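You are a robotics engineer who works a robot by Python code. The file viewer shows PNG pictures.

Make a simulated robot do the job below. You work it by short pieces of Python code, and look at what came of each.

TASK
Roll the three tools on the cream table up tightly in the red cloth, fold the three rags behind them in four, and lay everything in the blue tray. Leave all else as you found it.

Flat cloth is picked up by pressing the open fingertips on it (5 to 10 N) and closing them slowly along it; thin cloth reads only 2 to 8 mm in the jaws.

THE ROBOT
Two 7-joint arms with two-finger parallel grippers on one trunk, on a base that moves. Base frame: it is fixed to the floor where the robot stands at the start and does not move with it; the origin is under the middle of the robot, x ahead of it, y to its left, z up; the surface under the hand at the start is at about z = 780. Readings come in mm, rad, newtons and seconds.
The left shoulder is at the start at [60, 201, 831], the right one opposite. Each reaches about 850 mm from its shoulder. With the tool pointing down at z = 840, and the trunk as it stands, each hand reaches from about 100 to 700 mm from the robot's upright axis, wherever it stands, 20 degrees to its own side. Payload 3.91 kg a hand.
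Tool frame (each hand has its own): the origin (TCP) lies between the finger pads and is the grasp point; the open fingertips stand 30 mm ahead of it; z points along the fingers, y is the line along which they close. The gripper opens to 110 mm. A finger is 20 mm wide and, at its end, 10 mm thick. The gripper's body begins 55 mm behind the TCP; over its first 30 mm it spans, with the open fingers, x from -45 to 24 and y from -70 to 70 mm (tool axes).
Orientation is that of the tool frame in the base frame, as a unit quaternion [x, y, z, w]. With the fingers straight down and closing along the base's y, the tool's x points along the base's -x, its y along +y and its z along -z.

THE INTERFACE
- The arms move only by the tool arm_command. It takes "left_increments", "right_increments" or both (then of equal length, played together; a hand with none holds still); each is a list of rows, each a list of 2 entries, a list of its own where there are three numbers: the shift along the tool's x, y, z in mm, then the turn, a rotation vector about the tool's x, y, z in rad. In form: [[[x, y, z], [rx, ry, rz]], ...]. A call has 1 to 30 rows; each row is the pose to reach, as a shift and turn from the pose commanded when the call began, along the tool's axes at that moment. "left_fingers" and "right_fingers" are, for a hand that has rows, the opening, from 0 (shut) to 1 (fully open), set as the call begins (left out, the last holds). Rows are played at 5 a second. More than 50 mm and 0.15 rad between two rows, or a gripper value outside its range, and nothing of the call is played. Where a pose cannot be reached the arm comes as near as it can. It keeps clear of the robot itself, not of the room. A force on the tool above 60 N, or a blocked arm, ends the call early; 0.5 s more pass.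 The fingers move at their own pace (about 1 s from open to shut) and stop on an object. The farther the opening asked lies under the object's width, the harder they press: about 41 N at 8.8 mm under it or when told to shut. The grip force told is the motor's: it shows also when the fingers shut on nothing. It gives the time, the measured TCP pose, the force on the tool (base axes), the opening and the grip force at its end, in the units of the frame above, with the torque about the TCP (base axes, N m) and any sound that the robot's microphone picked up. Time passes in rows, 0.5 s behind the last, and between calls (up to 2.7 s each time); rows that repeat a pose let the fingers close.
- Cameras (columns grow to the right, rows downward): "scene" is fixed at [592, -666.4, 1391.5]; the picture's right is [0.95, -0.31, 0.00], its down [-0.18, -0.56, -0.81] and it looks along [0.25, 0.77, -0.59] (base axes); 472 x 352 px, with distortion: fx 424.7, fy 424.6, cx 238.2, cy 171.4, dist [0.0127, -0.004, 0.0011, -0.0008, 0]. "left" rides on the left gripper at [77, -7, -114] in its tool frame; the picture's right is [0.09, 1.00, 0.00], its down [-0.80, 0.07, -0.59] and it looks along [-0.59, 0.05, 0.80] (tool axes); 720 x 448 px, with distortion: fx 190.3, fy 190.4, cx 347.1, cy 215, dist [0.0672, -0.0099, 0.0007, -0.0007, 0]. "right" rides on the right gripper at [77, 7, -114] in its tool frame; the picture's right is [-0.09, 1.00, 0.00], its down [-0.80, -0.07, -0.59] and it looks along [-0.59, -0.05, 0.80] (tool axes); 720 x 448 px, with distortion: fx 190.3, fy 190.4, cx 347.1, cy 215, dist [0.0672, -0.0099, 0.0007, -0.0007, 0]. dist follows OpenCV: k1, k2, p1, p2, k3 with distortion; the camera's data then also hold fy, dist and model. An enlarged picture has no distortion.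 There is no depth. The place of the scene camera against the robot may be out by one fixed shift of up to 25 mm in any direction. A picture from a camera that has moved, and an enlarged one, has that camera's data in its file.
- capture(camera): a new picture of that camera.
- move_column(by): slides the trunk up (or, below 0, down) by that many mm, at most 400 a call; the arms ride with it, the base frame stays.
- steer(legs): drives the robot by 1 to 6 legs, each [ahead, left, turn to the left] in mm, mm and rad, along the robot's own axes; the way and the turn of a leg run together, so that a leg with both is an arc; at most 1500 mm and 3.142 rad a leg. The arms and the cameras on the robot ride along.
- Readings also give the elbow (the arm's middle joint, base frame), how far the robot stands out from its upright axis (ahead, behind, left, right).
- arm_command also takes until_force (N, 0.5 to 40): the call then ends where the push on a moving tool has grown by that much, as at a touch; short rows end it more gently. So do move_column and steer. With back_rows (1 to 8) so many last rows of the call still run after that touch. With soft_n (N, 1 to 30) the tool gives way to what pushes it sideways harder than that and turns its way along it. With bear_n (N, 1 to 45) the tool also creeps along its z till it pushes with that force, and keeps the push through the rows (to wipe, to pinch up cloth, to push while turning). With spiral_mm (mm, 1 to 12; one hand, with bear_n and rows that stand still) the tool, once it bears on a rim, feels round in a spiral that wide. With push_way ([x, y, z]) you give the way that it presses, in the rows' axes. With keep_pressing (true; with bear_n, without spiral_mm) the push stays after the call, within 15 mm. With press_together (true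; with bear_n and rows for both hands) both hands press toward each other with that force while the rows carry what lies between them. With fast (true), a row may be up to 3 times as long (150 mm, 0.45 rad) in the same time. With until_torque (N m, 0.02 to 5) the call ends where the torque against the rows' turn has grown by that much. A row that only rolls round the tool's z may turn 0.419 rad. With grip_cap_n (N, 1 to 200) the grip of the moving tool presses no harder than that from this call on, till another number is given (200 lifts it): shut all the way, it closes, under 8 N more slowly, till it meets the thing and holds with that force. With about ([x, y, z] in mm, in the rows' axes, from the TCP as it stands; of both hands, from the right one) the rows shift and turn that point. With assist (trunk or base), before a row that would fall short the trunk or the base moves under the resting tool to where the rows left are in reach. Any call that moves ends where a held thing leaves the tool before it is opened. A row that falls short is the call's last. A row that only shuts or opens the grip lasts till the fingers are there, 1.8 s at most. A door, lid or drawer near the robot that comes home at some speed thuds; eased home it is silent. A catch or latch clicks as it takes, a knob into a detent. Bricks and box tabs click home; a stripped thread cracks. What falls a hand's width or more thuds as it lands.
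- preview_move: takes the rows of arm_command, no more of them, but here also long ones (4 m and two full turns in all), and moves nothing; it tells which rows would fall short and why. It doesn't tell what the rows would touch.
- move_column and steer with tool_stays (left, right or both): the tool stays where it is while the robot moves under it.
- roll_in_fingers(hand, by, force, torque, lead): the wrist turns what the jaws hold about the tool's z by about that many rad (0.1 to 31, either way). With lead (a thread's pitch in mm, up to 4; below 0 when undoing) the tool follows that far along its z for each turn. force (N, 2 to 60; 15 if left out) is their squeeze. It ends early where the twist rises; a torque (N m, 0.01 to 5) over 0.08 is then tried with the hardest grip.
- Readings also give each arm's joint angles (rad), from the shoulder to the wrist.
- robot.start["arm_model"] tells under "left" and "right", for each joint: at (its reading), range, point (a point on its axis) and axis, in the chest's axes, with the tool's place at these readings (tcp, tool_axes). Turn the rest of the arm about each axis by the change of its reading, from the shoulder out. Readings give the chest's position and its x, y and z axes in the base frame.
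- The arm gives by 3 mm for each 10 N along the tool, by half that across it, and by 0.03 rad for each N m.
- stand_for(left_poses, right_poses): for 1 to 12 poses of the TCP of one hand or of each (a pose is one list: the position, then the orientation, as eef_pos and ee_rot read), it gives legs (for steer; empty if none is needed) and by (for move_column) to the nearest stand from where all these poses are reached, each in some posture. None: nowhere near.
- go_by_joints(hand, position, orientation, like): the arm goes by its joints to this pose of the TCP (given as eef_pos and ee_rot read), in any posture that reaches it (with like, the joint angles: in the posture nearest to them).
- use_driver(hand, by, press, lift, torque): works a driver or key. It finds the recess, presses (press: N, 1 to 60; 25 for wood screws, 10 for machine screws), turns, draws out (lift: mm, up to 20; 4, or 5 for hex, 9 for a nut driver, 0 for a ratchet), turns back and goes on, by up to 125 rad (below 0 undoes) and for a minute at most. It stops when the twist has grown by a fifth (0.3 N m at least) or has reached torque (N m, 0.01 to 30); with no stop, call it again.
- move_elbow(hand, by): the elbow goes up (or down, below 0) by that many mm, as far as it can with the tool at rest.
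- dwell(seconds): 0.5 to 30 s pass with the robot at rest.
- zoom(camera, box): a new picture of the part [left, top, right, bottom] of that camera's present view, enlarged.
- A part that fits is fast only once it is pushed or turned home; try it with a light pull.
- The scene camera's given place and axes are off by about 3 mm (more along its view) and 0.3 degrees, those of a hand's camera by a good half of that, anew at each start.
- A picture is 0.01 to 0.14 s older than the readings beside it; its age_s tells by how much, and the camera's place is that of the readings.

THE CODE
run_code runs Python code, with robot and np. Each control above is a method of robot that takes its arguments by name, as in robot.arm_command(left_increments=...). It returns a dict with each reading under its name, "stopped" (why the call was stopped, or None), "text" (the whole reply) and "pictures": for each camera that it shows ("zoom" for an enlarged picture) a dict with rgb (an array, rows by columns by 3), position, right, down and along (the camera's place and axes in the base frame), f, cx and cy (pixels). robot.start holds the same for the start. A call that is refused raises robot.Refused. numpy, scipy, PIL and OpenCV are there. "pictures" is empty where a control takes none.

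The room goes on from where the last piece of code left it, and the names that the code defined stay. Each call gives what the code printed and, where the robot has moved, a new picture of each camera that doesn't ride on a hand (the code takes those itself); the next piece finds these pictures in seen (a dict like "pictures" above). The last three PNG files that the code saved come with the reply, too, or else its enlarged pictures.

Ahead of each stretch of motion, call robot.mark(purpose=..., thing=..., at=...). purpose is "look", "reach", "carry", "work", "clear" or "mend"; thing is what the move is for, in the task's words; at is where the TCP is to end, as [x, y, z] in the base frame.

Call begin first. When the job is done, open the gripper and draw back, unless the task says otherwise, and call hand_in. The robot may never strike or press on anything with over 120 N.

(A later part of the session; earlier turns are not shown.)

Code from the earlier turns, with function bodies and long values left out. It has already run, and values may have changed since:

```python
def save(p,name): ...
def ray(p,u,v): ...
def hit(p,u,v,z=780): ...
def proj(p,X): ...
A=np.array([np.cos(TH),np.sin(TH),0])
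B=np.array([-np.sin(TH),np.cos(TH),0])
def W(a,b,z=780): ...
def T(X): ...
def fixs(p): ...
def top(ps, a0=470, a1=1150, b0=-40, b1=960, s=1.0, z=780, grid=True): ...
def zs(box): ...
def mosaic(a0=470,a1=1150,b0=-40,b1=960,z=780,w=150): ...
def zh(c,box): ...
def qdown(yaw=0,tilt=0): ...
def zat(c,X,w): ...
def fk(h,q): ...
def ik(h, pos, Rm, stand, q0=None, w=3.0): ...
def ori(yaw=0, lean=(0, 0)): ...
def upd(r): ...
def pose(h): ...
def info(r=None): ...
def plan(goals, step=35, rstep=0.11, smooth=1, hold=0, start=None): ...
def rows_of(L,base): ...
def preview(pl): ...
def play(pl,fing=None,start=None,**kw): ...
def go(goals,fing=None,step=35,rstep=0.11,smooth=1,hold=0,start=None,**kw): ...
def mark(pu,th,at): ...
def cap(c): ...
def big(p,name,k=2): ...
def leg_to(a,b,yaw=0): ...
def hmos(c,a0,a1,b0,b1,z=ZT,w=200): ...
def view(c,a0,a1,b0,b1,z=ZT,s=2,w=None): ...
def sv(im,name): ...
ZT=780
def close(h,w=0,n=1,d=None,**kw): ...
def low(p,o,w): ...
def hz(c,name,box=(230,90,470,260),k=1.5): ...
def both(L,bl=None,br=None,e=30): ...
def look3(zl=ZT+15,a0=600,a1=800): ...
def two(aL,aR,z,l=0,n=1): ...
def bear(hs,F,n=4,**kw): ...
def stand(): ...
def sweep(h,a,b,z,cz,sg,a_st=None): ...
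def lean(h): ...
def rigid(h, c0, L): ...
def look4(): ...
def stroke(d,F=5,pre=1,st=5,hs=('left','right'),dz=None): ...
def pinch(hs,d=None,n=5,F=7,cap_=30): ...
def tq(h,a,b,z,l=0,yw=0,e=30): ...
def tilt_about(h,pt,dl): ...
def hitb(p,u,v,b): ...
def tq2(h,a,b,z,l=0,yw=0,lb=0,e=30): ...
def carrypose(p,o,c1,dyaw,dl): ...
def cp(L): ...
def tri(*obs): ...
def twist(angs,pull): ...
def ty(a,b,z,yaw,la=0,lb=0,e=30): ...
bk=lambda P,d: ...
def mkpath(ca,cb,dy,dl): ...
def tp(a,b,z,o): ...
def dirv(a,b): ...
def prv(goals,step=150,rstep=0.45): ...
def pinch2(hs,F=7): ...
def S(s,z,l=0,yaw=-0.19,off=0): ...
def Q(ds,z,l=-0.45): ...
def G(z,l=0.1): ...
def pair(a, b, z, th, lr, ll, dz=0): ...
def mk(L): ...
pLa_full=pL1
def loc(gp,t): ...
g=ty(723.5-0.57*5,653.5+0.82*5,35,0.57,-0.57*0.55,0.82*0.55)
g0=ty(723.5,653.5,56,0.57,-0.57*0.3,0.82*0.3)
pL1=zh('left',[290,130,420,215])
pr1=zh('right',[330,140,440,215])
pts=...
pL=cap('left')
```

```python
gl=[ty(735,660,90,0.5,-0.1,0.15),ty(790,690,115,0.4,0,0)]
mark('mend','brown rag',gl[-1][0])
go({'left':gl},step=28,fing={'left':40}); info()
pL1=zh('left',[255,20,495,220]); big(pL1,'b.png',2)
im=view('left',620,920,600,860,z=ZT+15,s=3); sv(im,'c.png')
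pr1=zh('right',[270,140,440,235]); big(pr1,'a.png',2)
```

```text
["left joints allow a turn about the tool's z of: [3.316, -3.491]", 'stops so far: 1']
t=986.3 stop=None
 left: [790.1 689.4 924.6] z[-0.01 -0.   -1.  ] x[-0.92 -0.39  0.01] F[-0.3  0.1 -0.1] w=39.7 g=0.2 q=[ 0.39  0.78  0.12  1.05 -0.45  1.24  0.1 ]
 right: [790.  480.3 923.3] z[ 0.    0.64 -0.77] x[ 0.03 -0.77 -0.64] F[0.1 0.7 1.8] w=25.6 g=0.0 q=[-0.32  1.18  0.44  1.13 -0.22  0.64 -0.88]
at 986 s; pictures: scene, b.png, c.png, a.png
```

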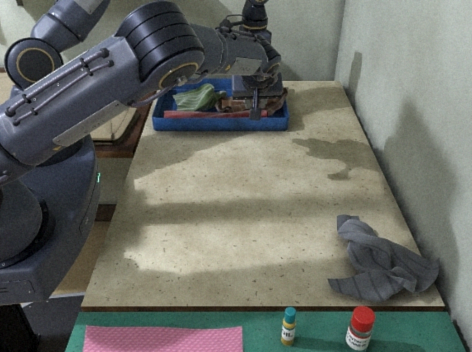

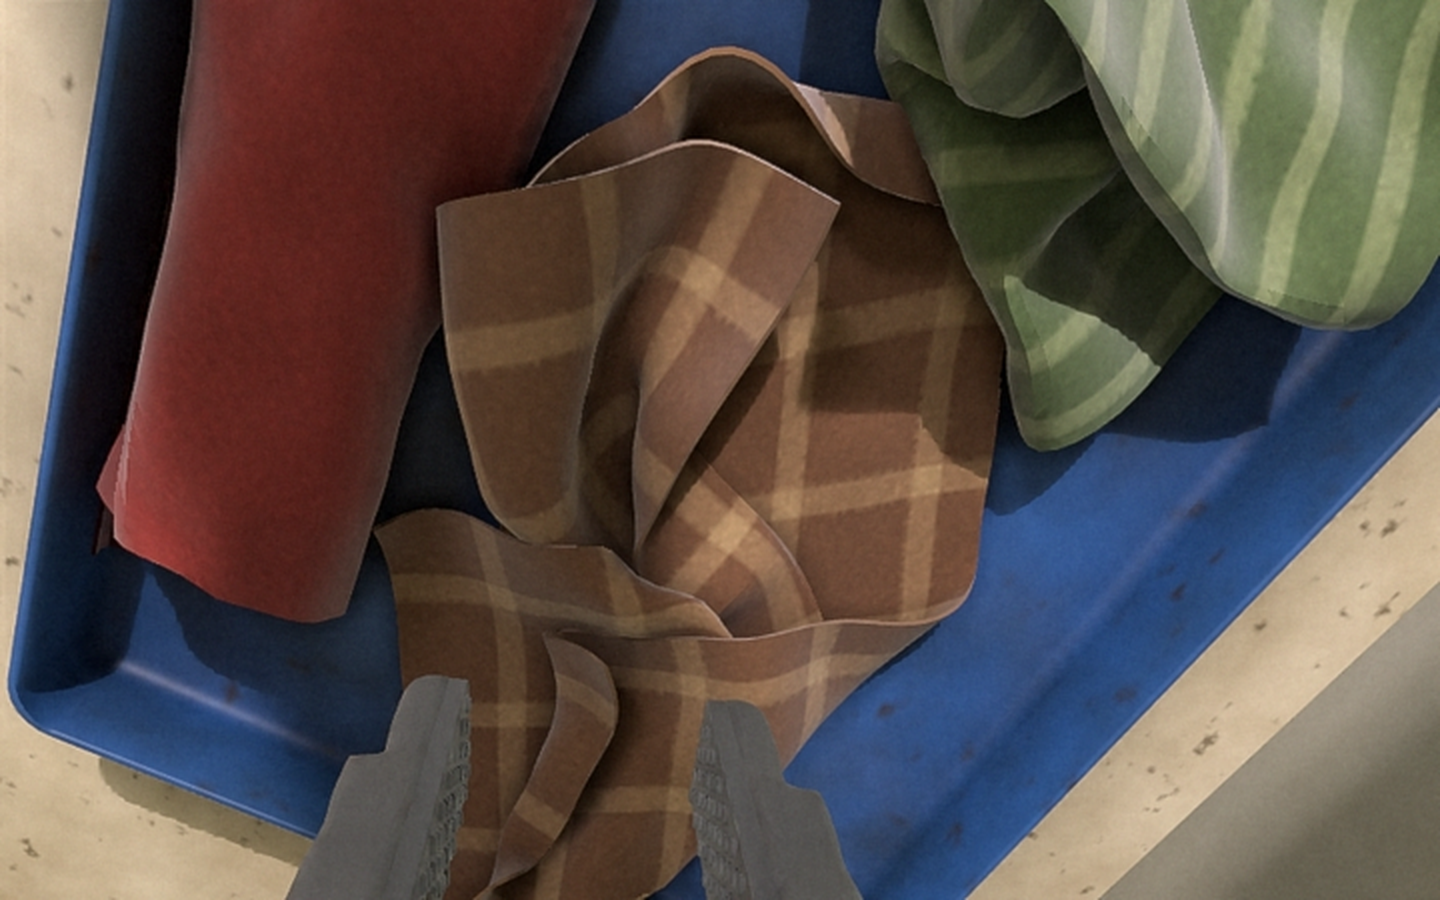

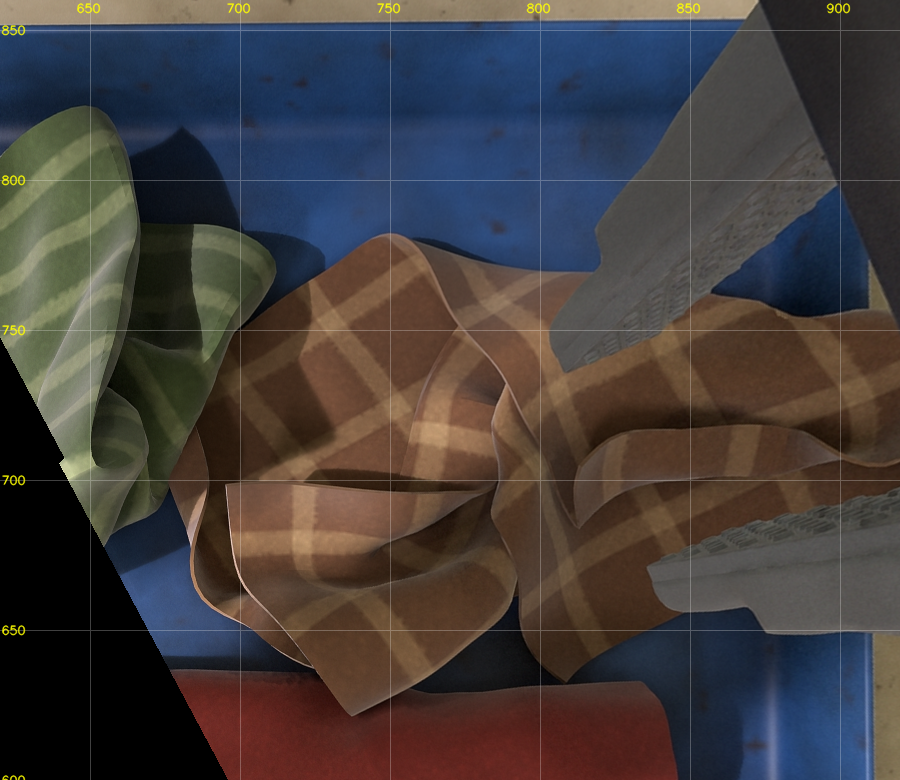

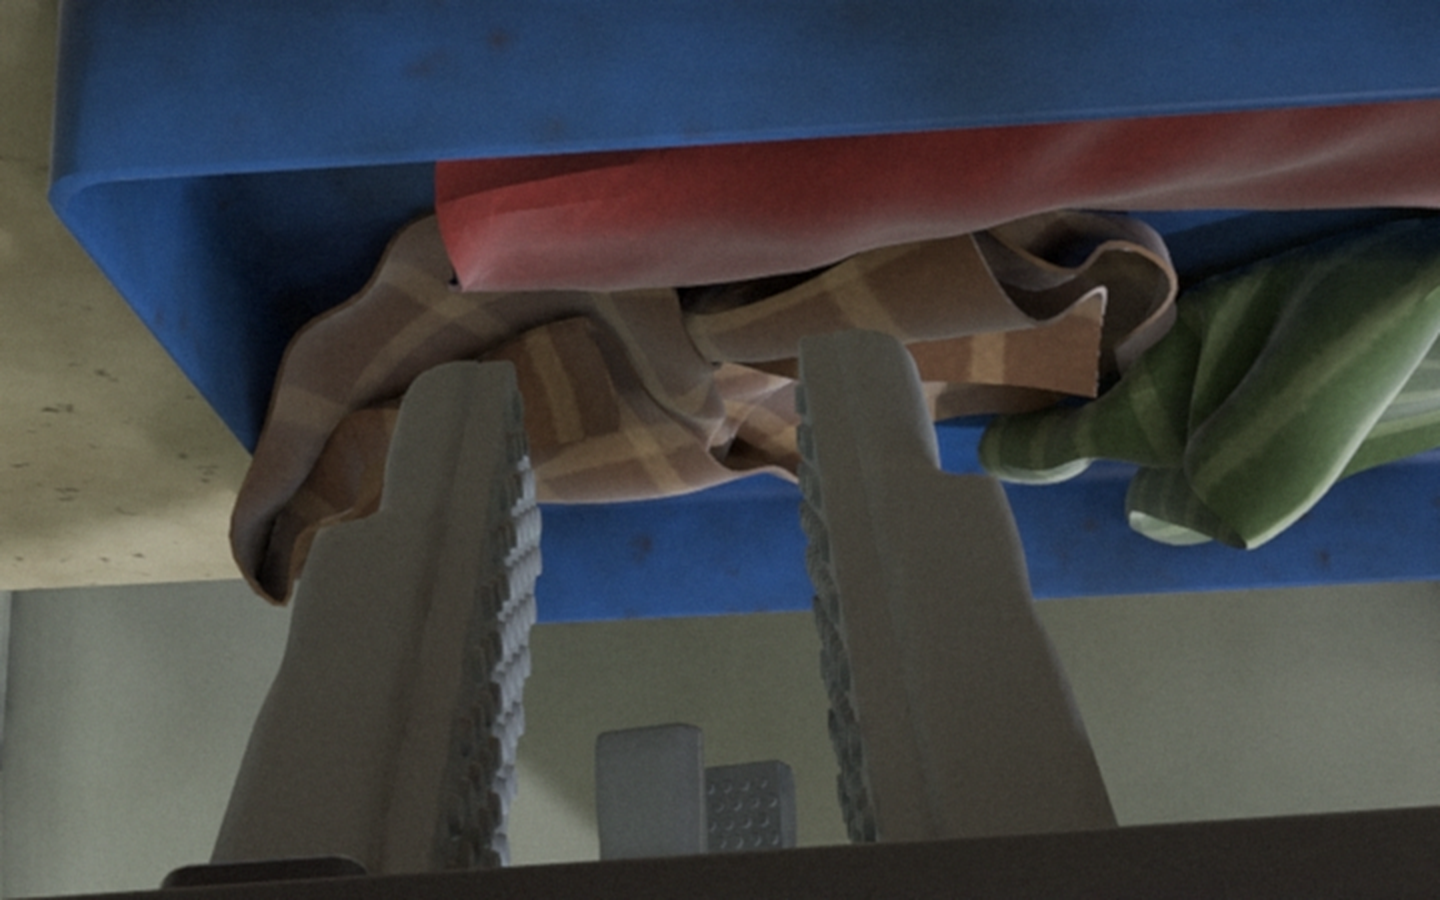

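```python
for n,a_,b_ in [('C3',(375,527),(303,503)),('h1',(425,508),(355,477)),('h2',(608,548),(505,487)),('h3',(700,595),(605,520)),('C4',(544,632),(476,578))]:
    print(n,tri((pL1,a_[0]/2,a_[1]/2),(pLa_full,b_[0]/2,b_[1]/2)))
for uv in [(678,290),(685,335),(715,368)]:
    for q in [(425,508),(470,515),(520,545),(608,548)]:
        t,e=tri((pL1,q[0]/2,q[1]/2),(pr1,uv[0]/2,uv[1]/2))
        if e[0]<3: print(uv,q,t,e)
pL1c=zh('left',[300,110,400,180]); big(pL1c,'b.png',2)
pr2=zh('right',[310,155,370,200]); big(pr2,'a.png',2)
```

```text
C3 (array([807.9, 632.7,  13.1]), array([0.1, 0.1]))
h1 (array([803.8, 641.6, -10.7]), array([0.8, 0.8]))
h2 (array([778.8, 686.5,  34.2]), array([0.3, 0.3]))
h3 (array([780.3, 714.9,  25.4]), array([0.3, 0.3]))
C4 (array([813.3, 685. ,  11.1]), array([0.3, 0.3]))
(678, 290) (425, 508) [790.5 643.2  31.7] [1.1 1.1]
(678, 290) (470, 515) [789.6 653.6  26.1] [0.1 0.1]
(678, 290) (520, 545) [791.  667.9  19.2] [1.4 1.4]
(678, 290) (608, 548) [787.8 691.    6.3] [2.3 2.3]
(685, 335) (425, 508) [788.7 643.7  40.9] [0.2 0.2]
(685, 335) (470, 515) [787.7 653.6  35.8] [0.8 0.8]
(685, 335) (520, 545) [789.  667.4  29.6] [0.4 0.4]
(715, 368) (425, 508) [784.6 643.8  48.7] [1.9 1.9]
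(715, 368) (470, 515) [783.6 653.4  44. ] [0.9 0.9]
(715, 368) (520, 545) [784.6 666.5  38.5] [2.1 2.1]
(715, 368) (608, 548) [781.3 687.6  27.9] [1.1 1.1]
at 986 s; pictures: b.png, a.png
```

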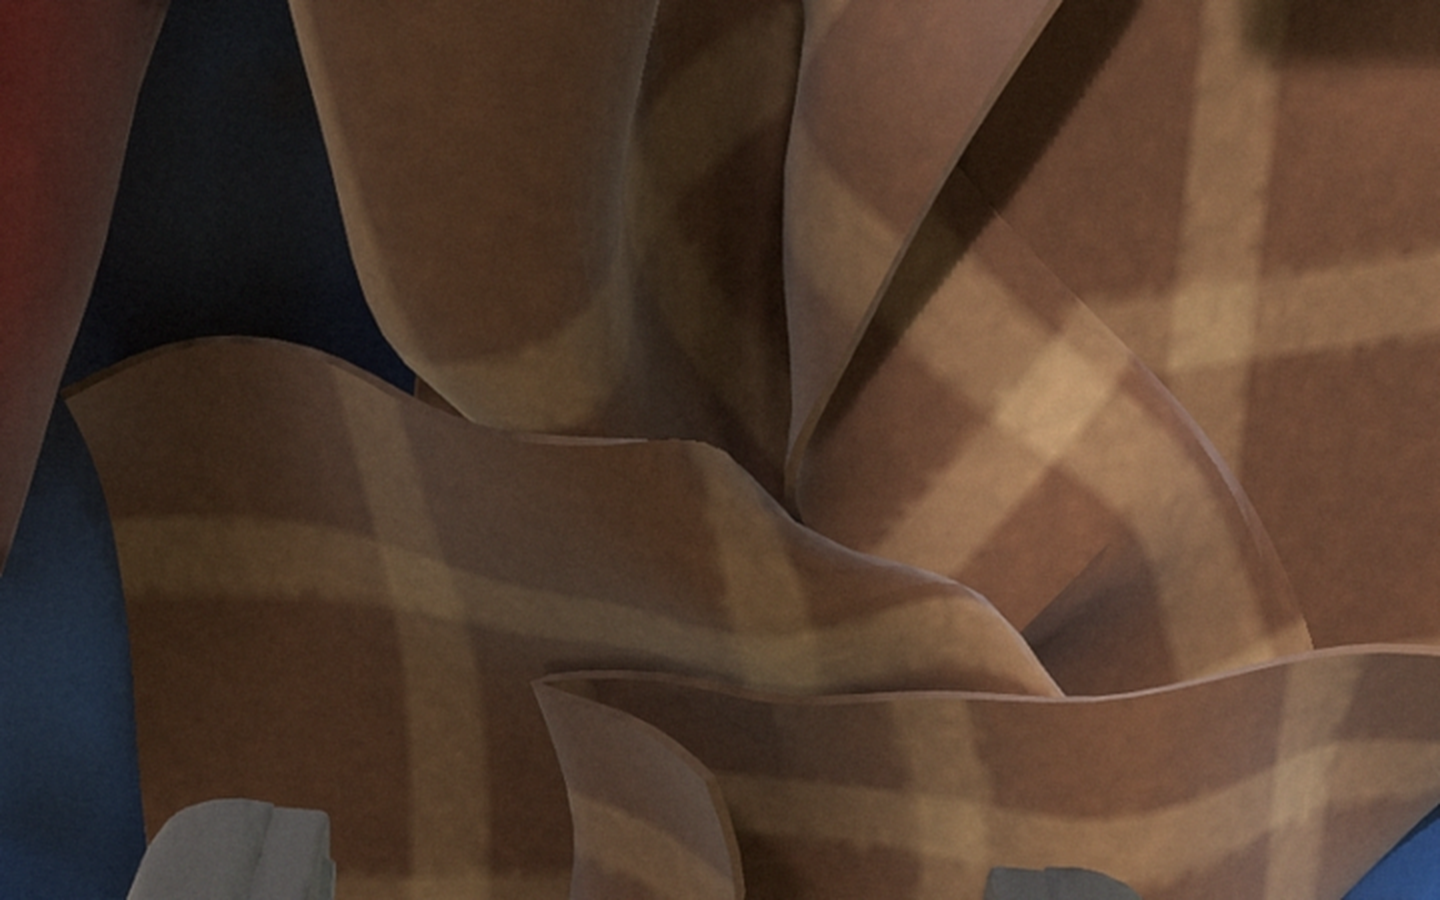

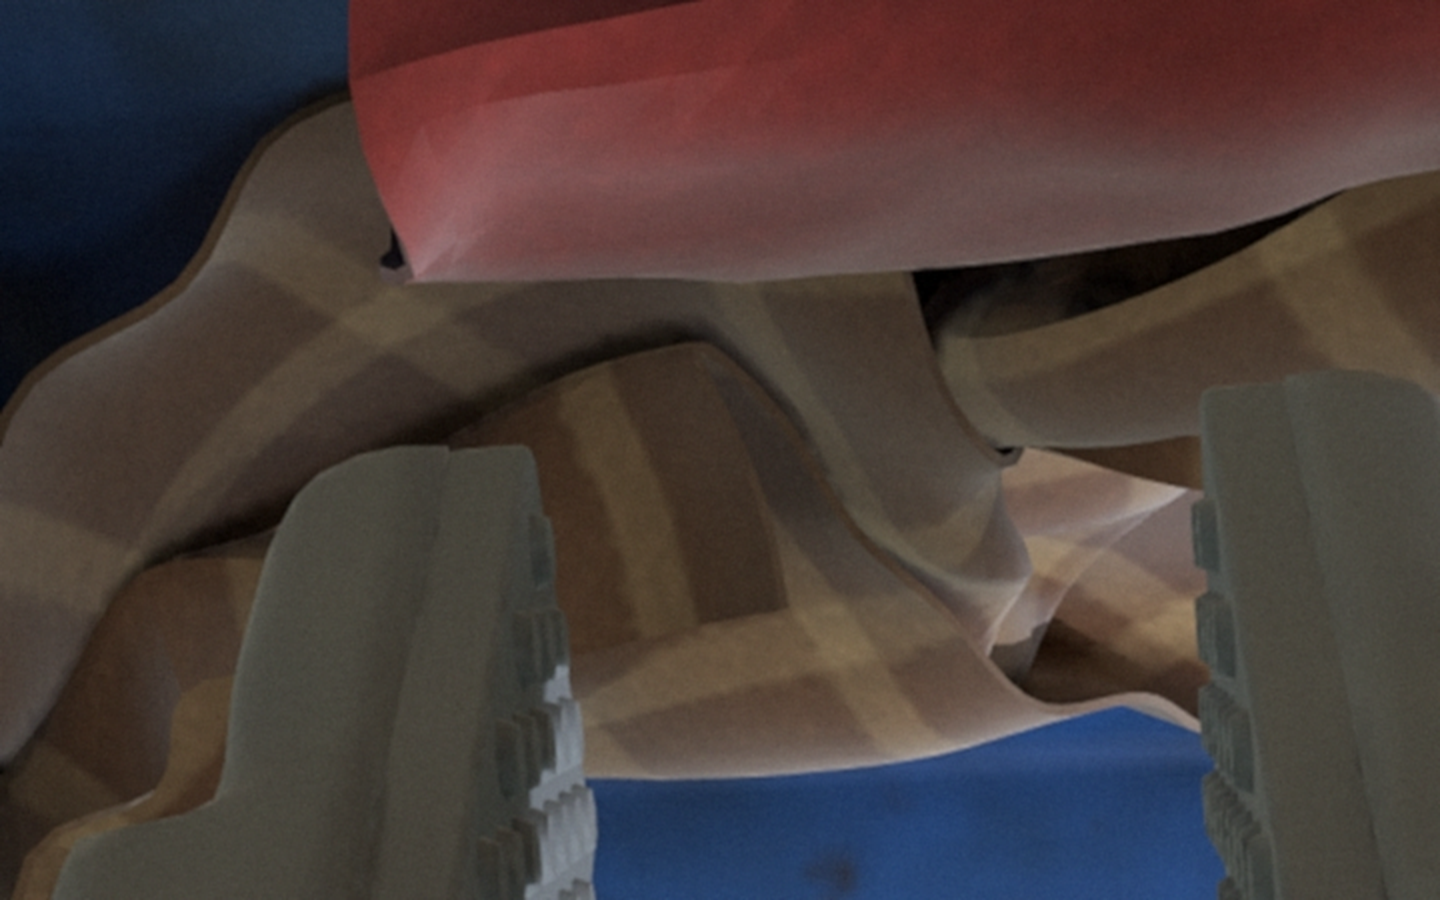

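```python
g=ty(799,646,11,1.85,0.1,0.03)
gl=[ty(797,665,85,1.3,0.05,0),bk(g,42),g+(4,)]
gr=[ty(790,470,120,1.6,0,0.7)]*3
pl=plan({'left':gl,'right':gr},step=25,rstep=0.14)
r=preview(pl)
if 'every row' in r['text']:
    mark('mend','brown rag',g[0]); play(pl,fing={'left':27}); info()
    pL1=zh('left',[280,120,430,220]); big(pL1,'a.png',2)
    pr1=zh('right',[310,150,400,220]); big(pr1,'c.png',2)
```

```text
preview: every row is in reach
["left joints allow a turn about the tool's z of: [5.061, -2.094]", "right joints allow a turn about the tool's z of: [4.712, -2.443]", 'stops so far: 1']
t=990.0 stop=None
 left: [796.7 646.  820.7] z[ 0.1   0.03 -0.99] x[ 0.27 -0.96 -0.  ] F[-0.4  0.6  0.5] w=26.9 g=0.0 q=[ 0.22  0.87 -0.18  1.3  -0.24  0.77  1.54]
 right: [790.1 451.  923.1] z[-0.    0.64 -0.77] x[ 0.03 -0.76 -0.64] F[0.1 1.  1.9] w=25.6 g=0.0 q=[-0.26  1.13  0.46  1.22 -0.22  0.62 -0.92]
at 990 s; pictures: scene, a.png, c.png
```

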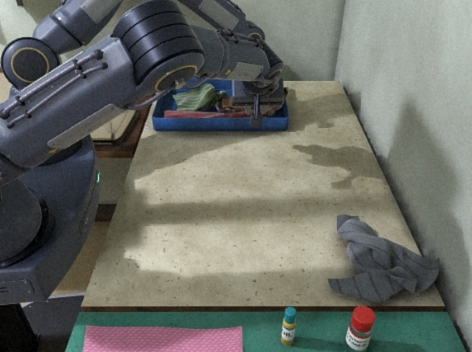

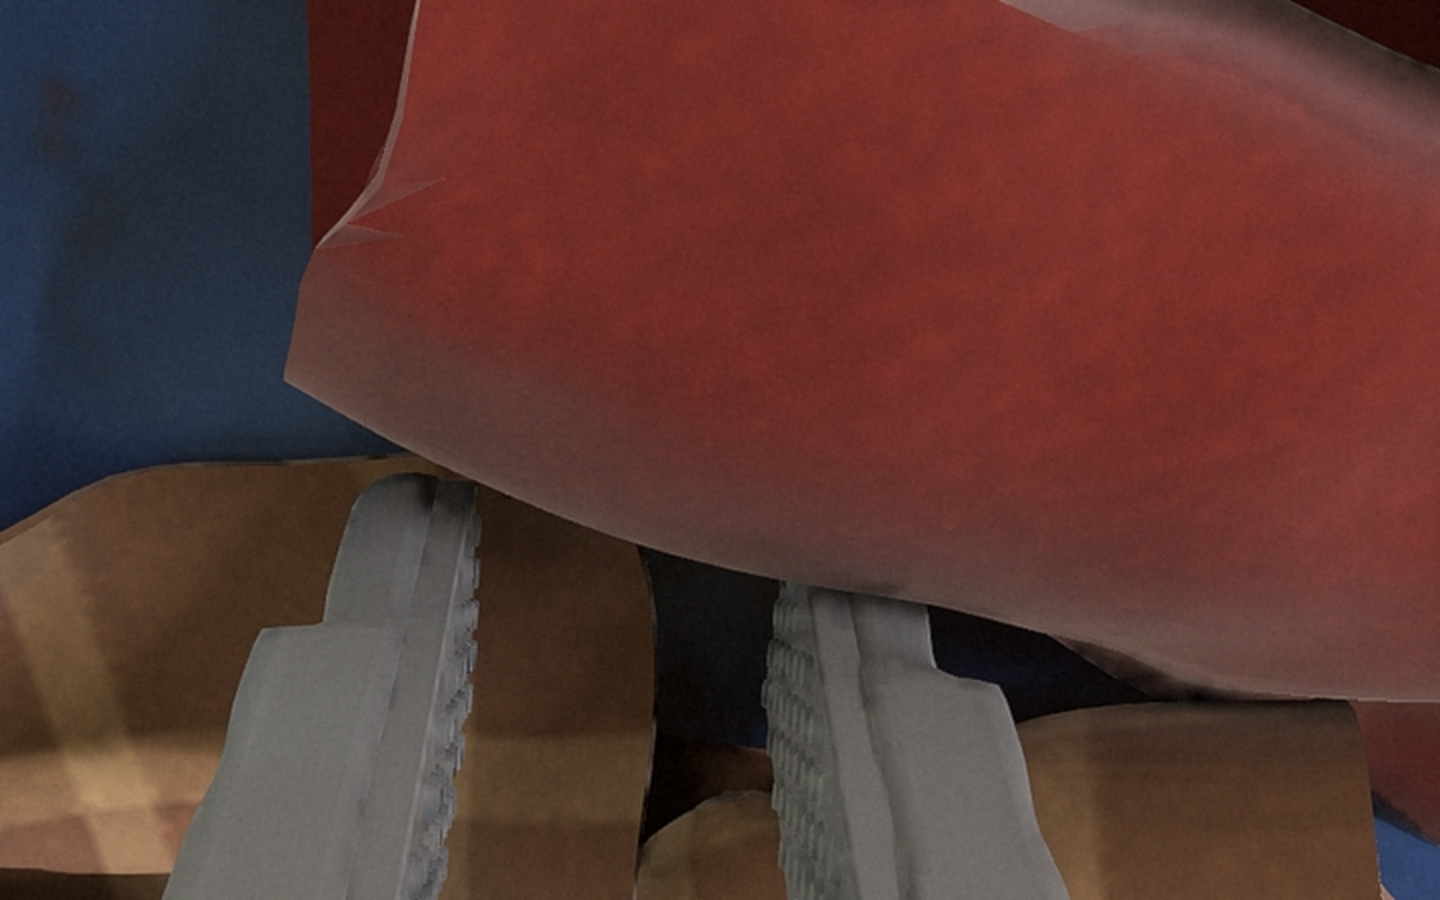

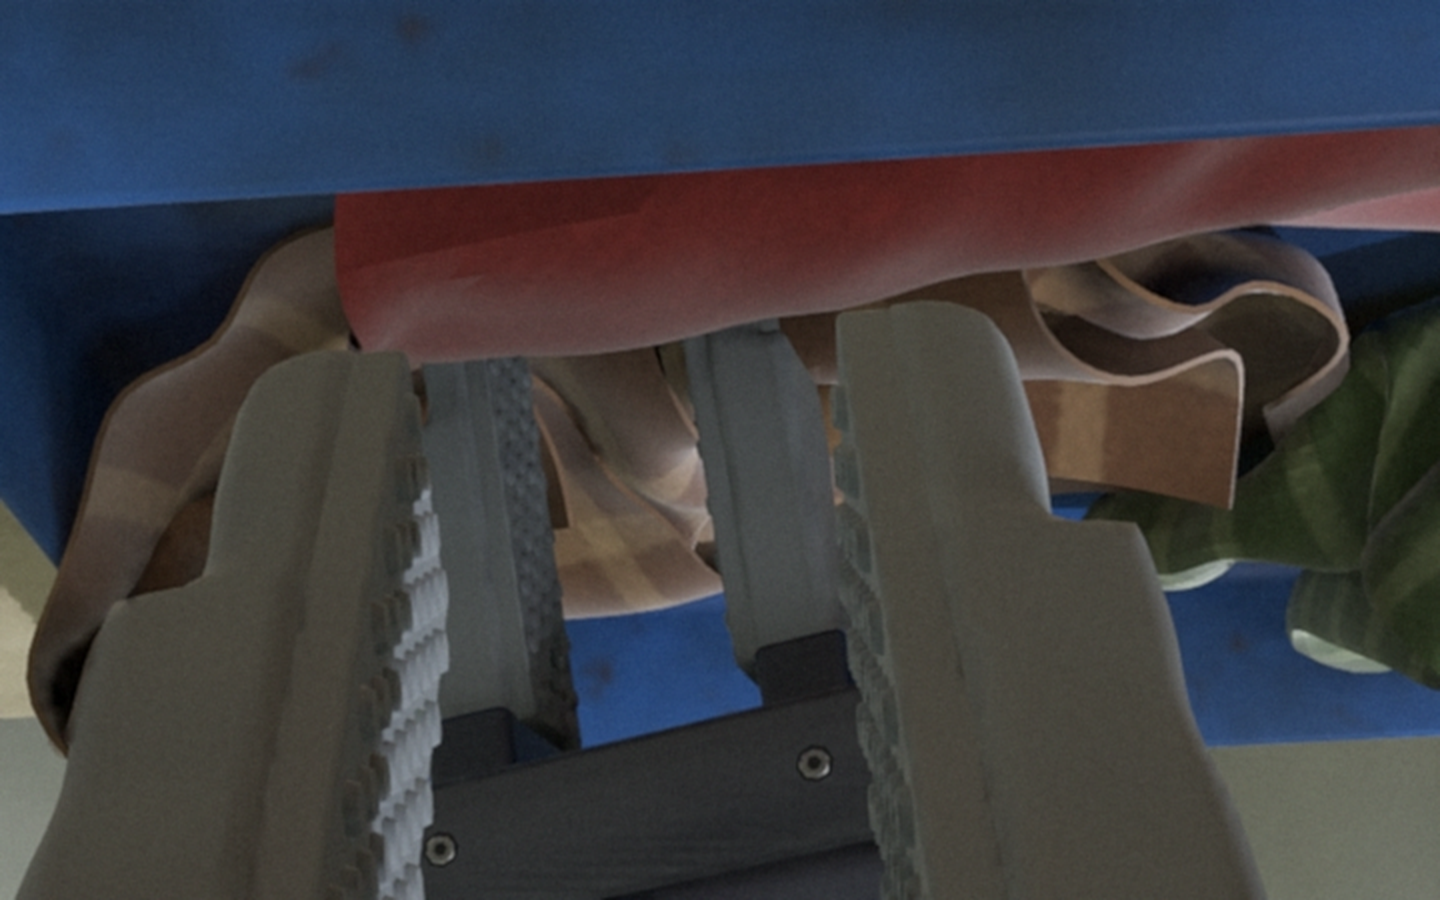

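```python
mark('mend','brown rag',ty(795,660,45,1.85)[0])
close('left',0,n=5,d=-7*A-1*B+np.array([0,0,-2.]),grip_cap_n=30); info()
go({'left':[ty(793,652,28,1.85,0.1,0.03),ty(795,665,50,1.85,0.1,0.0)]},step=15); info()
pL1=zh('left',[280,120,430,220]); big(pL1,'a.png',2)
pr1=zh('right',[310,150,400,220]); big(pr1,'c.png',2)
```

```text
t=991.8 stop=None
 left: [788.9 644.8 818.6] z[ 0.1   0.03 -0.99] x[ 0.27 -0.96  0.  ] F[-0.1  0.2 -0.2] w=0.0 g=0.0 q=[ 0.22  0.86 -0.19  1.33 -0.25  0.75  1.54]
 right: [790.1 451.  923.1] z[-0.    0.64 -0.77] x[ 0.03 -0.76 -0.64] F[0.  0.6 1.9] w=25.6 g=0.0 q=[-0.26  1.13  0.46  1.22 -0.22  0.62 -0.92]
["left joints allow a turn about the tool's z of: [4.887, -2.094]", 'stops so far: 1']
t=993.4 stop=None
 left: [792.5 664.3 860.4] z[ 0.1   0.01 -1.  ] x[ 0.27 -0.96  0.02] F[-0.3  0.2 -0.2] w=0.0 g=0.1 q=[ 0.25  0.8  -0.17  1.25 -0.22  0.88  1.48]
 right: [790.2 450.9 923.1] z[-0.    0.64 -0.77] x[ 0.03 -0.76 -0.64] F[-0.1  0.6  1.7] w=25.6 g=0.1 q=[-0.26  1.13  0.46  1.22 -0.22  0.62 -0.92]
at 993 s; pictures: scene, a.png, c.png
```

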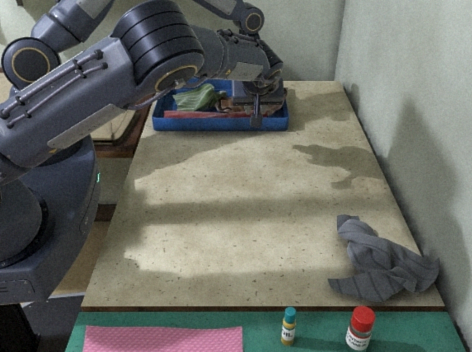

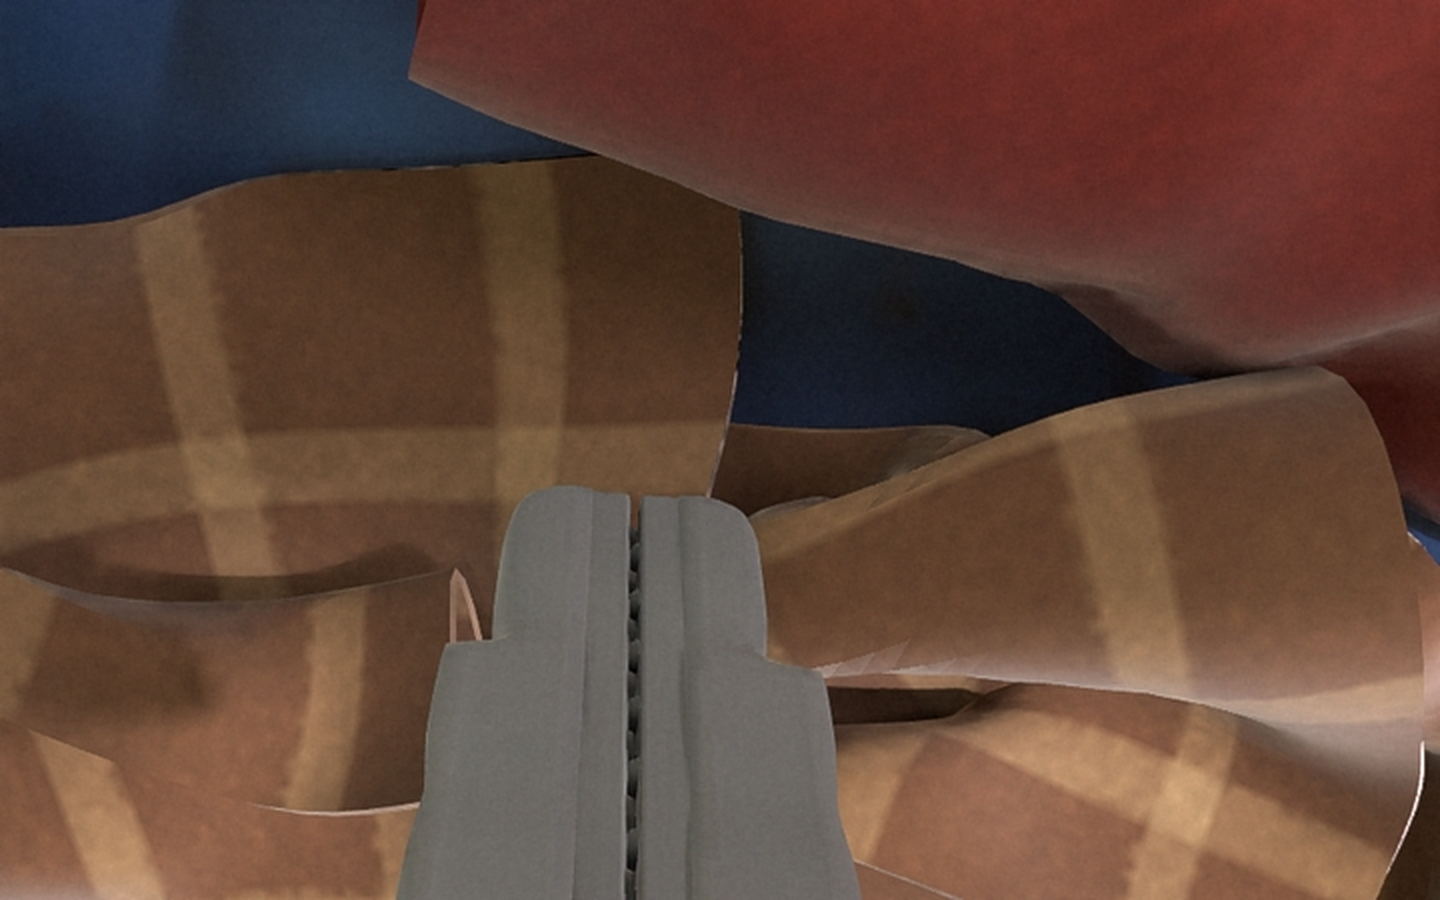

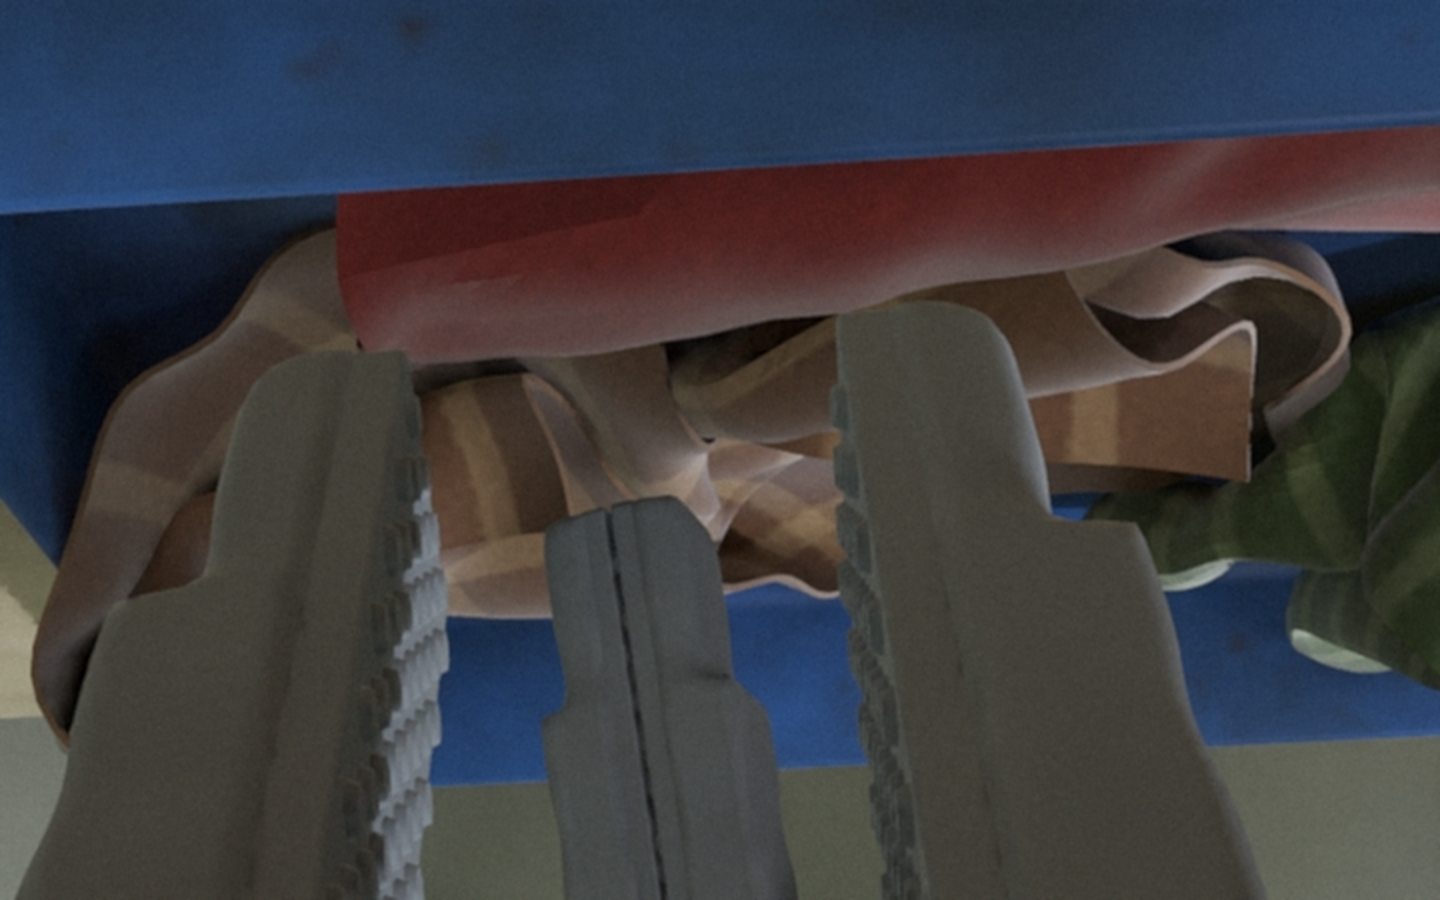

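```python
g=ty(812,650,10,2.0,0.0,0.0)
mark('mend','brown rag',g[0])
go({'left':[bk(g,30)+(4,),g+(3,)]},fing={'left':42},step=15)
pinch2(['left']); info()
pL1=zh('left',[280,120,430,220]); big(pL1,'a.png',2)
```

```text
["left joints allow a turn about the tool's z of: [5.061, -1.745]", 'stops so far: 1']
t=1000.7 stop=None
 left: [812.5 649.5 815.9] z[ 0.01 -0.01 -1.  ] x[ 0.42 -0.91  0.01] F[-1.   0.5  5.2] w=2.3 g=23.2 q=[ 0.22  0.98 -0.22  1.09 -0.18  0.98  1.65]
 right: [790.  450.8 923.1] z[-0.    0.64 -0.77] x[ 0.03 -0.76 -0.64] F[0.  0.9 1.8] w=25.6 g=0.1 q=[-0.26  1.13  0.46  1.22 -0.22  0.62 -0.92]
at 1001 s; pictures: scene, a.png
```

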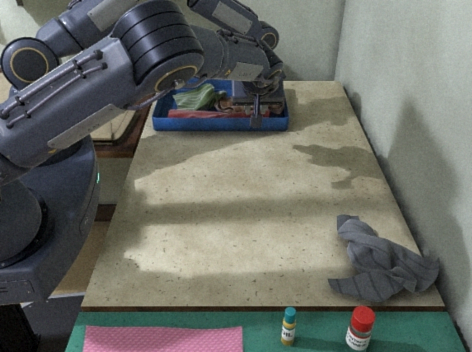

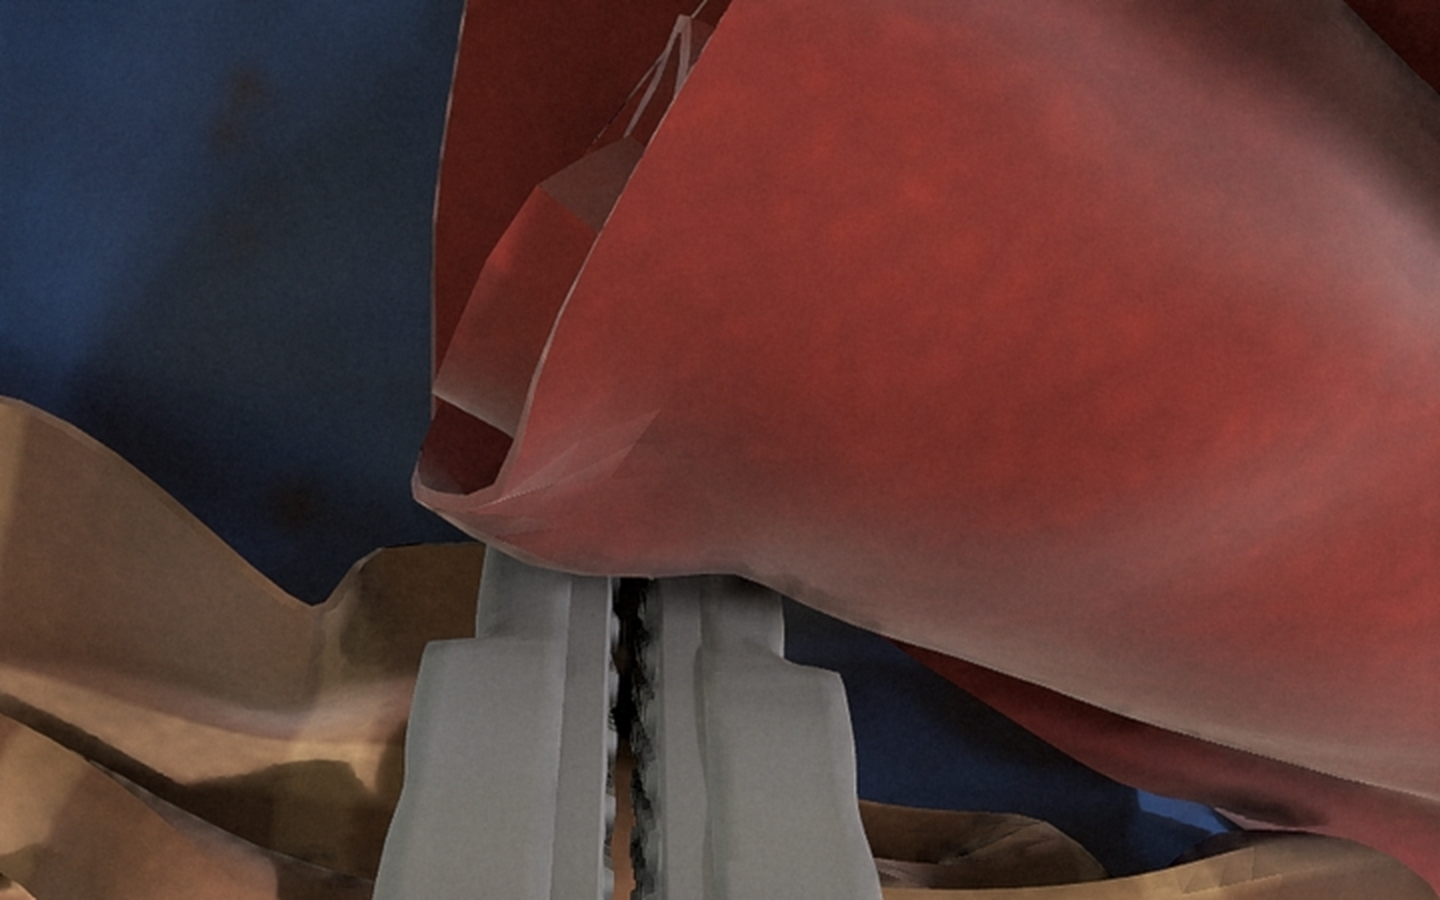

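```python
gl=[ty(812,660,25,2.0),ty(808,690,75,1.9),ty(800,735,115,1.6,0,-0.1)]
pl=plan({'left':gl},step=22)
r=preview(pl)
if 'every row' in r['text']:
    mark('mend','brown rag',gl[-1][0]); play(pl); info()
    pL1=zh('left',[220,40,480,240]); big(pL1,'a.png',2)
    pr1=zh('right',[280,140,430,235]); big(pr1,'c.png',2)
```

```text
preview: every row is in reach
["left joints allow a turn about the tool's z of: [4.189, -2.094]", 'stops so far: 1']
t=1003.0 stop=None
 left: [800.3 738.1 922.7] z[-0.01 -0.1  -0.99] x[ 0.03 -0.99  0.1 ] F[-0.2 -0.1 -0.4] w=2.1 g=22.4 q=[ 0.39  0.92 -0.1   0.72 -0.16  1.41  1.05]
 right: [790.2 450.9 923.1] z[-0.    0.64 -0.77] x[ 0.03 -0.76 -0.64] F[0.1 0.6 1.8] w=25.6 g=0.0 q=[-0.25  1.13  0.46  1.22 -0.22  0.62 -0.92]
at 1003 s; pictures: scene, a.png, c.png
```

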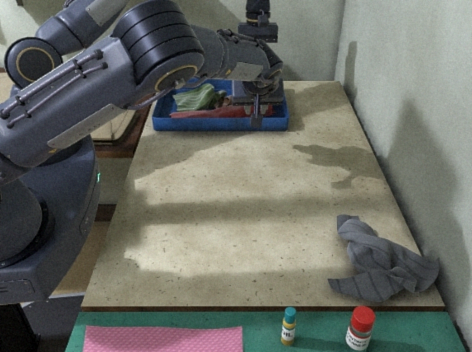

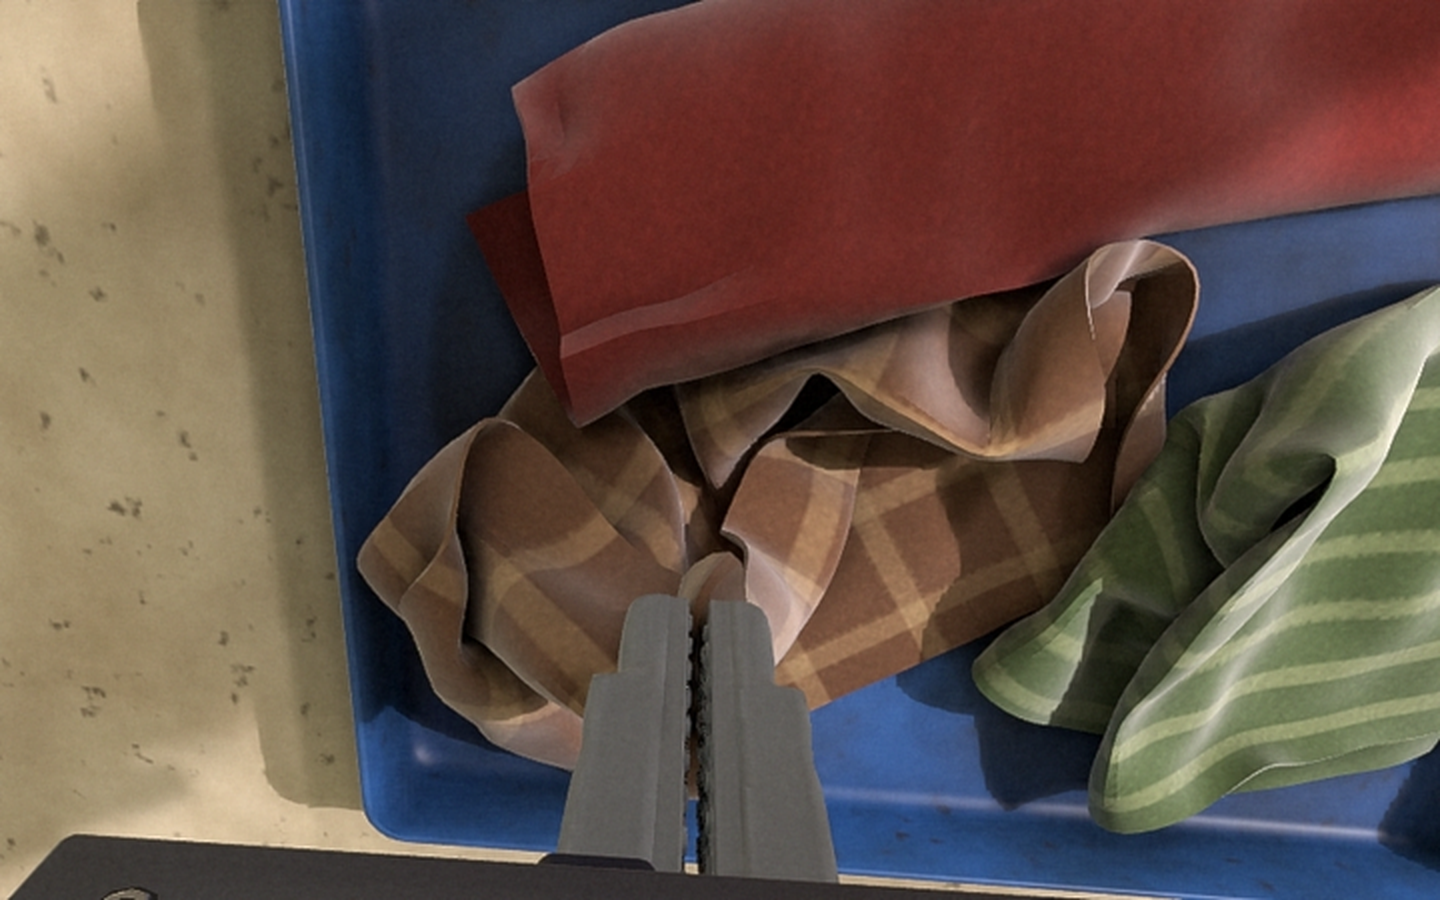

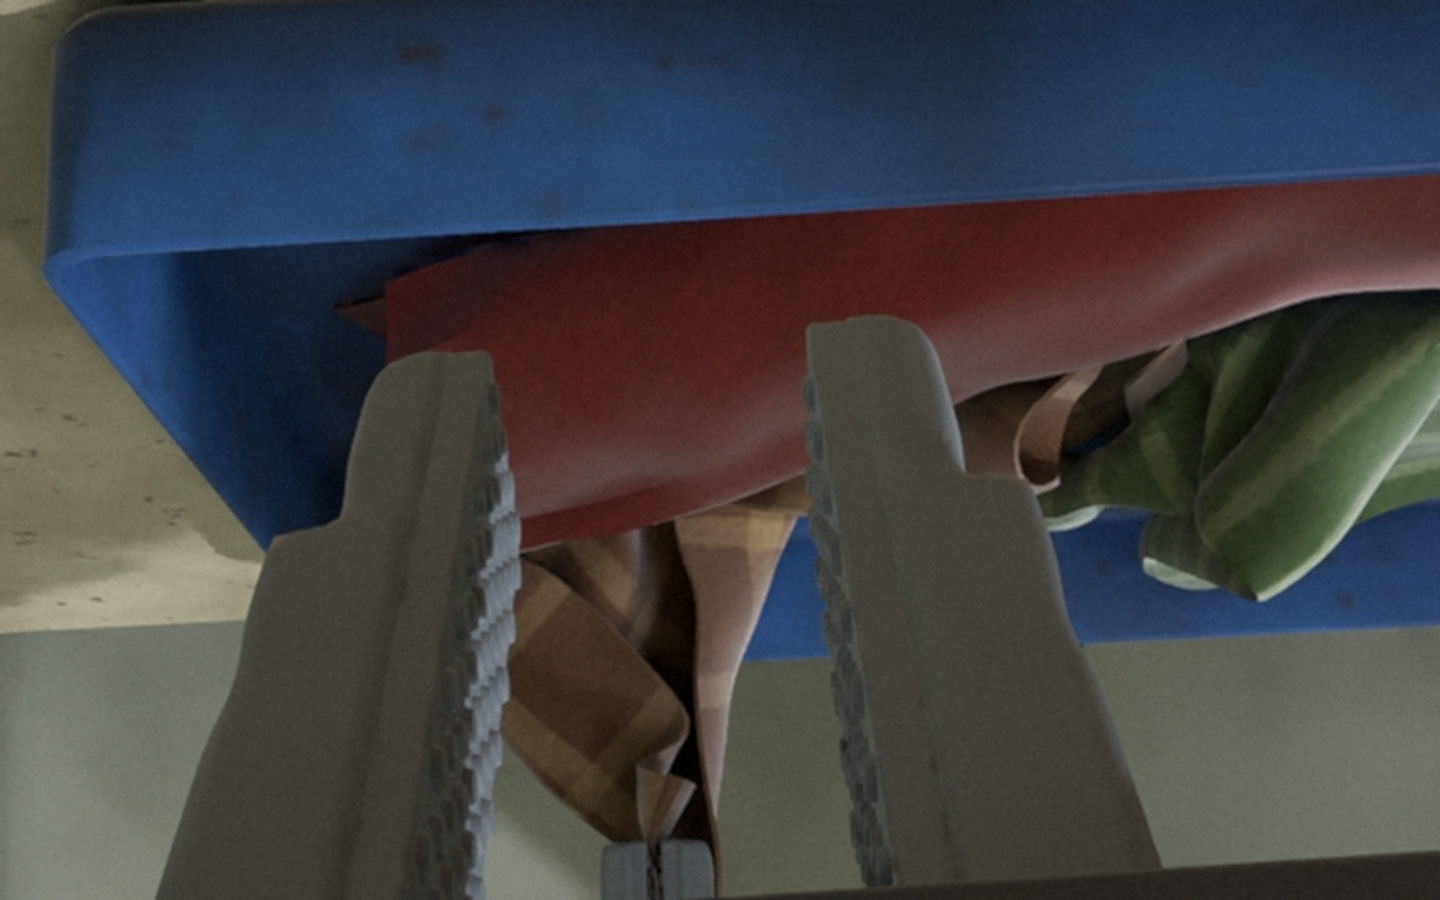

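```python
pL=cap('left'); big(pL,'a.png',2)
im=view('left',500,920,540,860,z=ZT+25,s=2.6); sv(im,'b.png')
pR=cap('right'); big(pR,'c.png',2)
```

```text
at 1003 s; pictures: a.png, b.png, c.png
```

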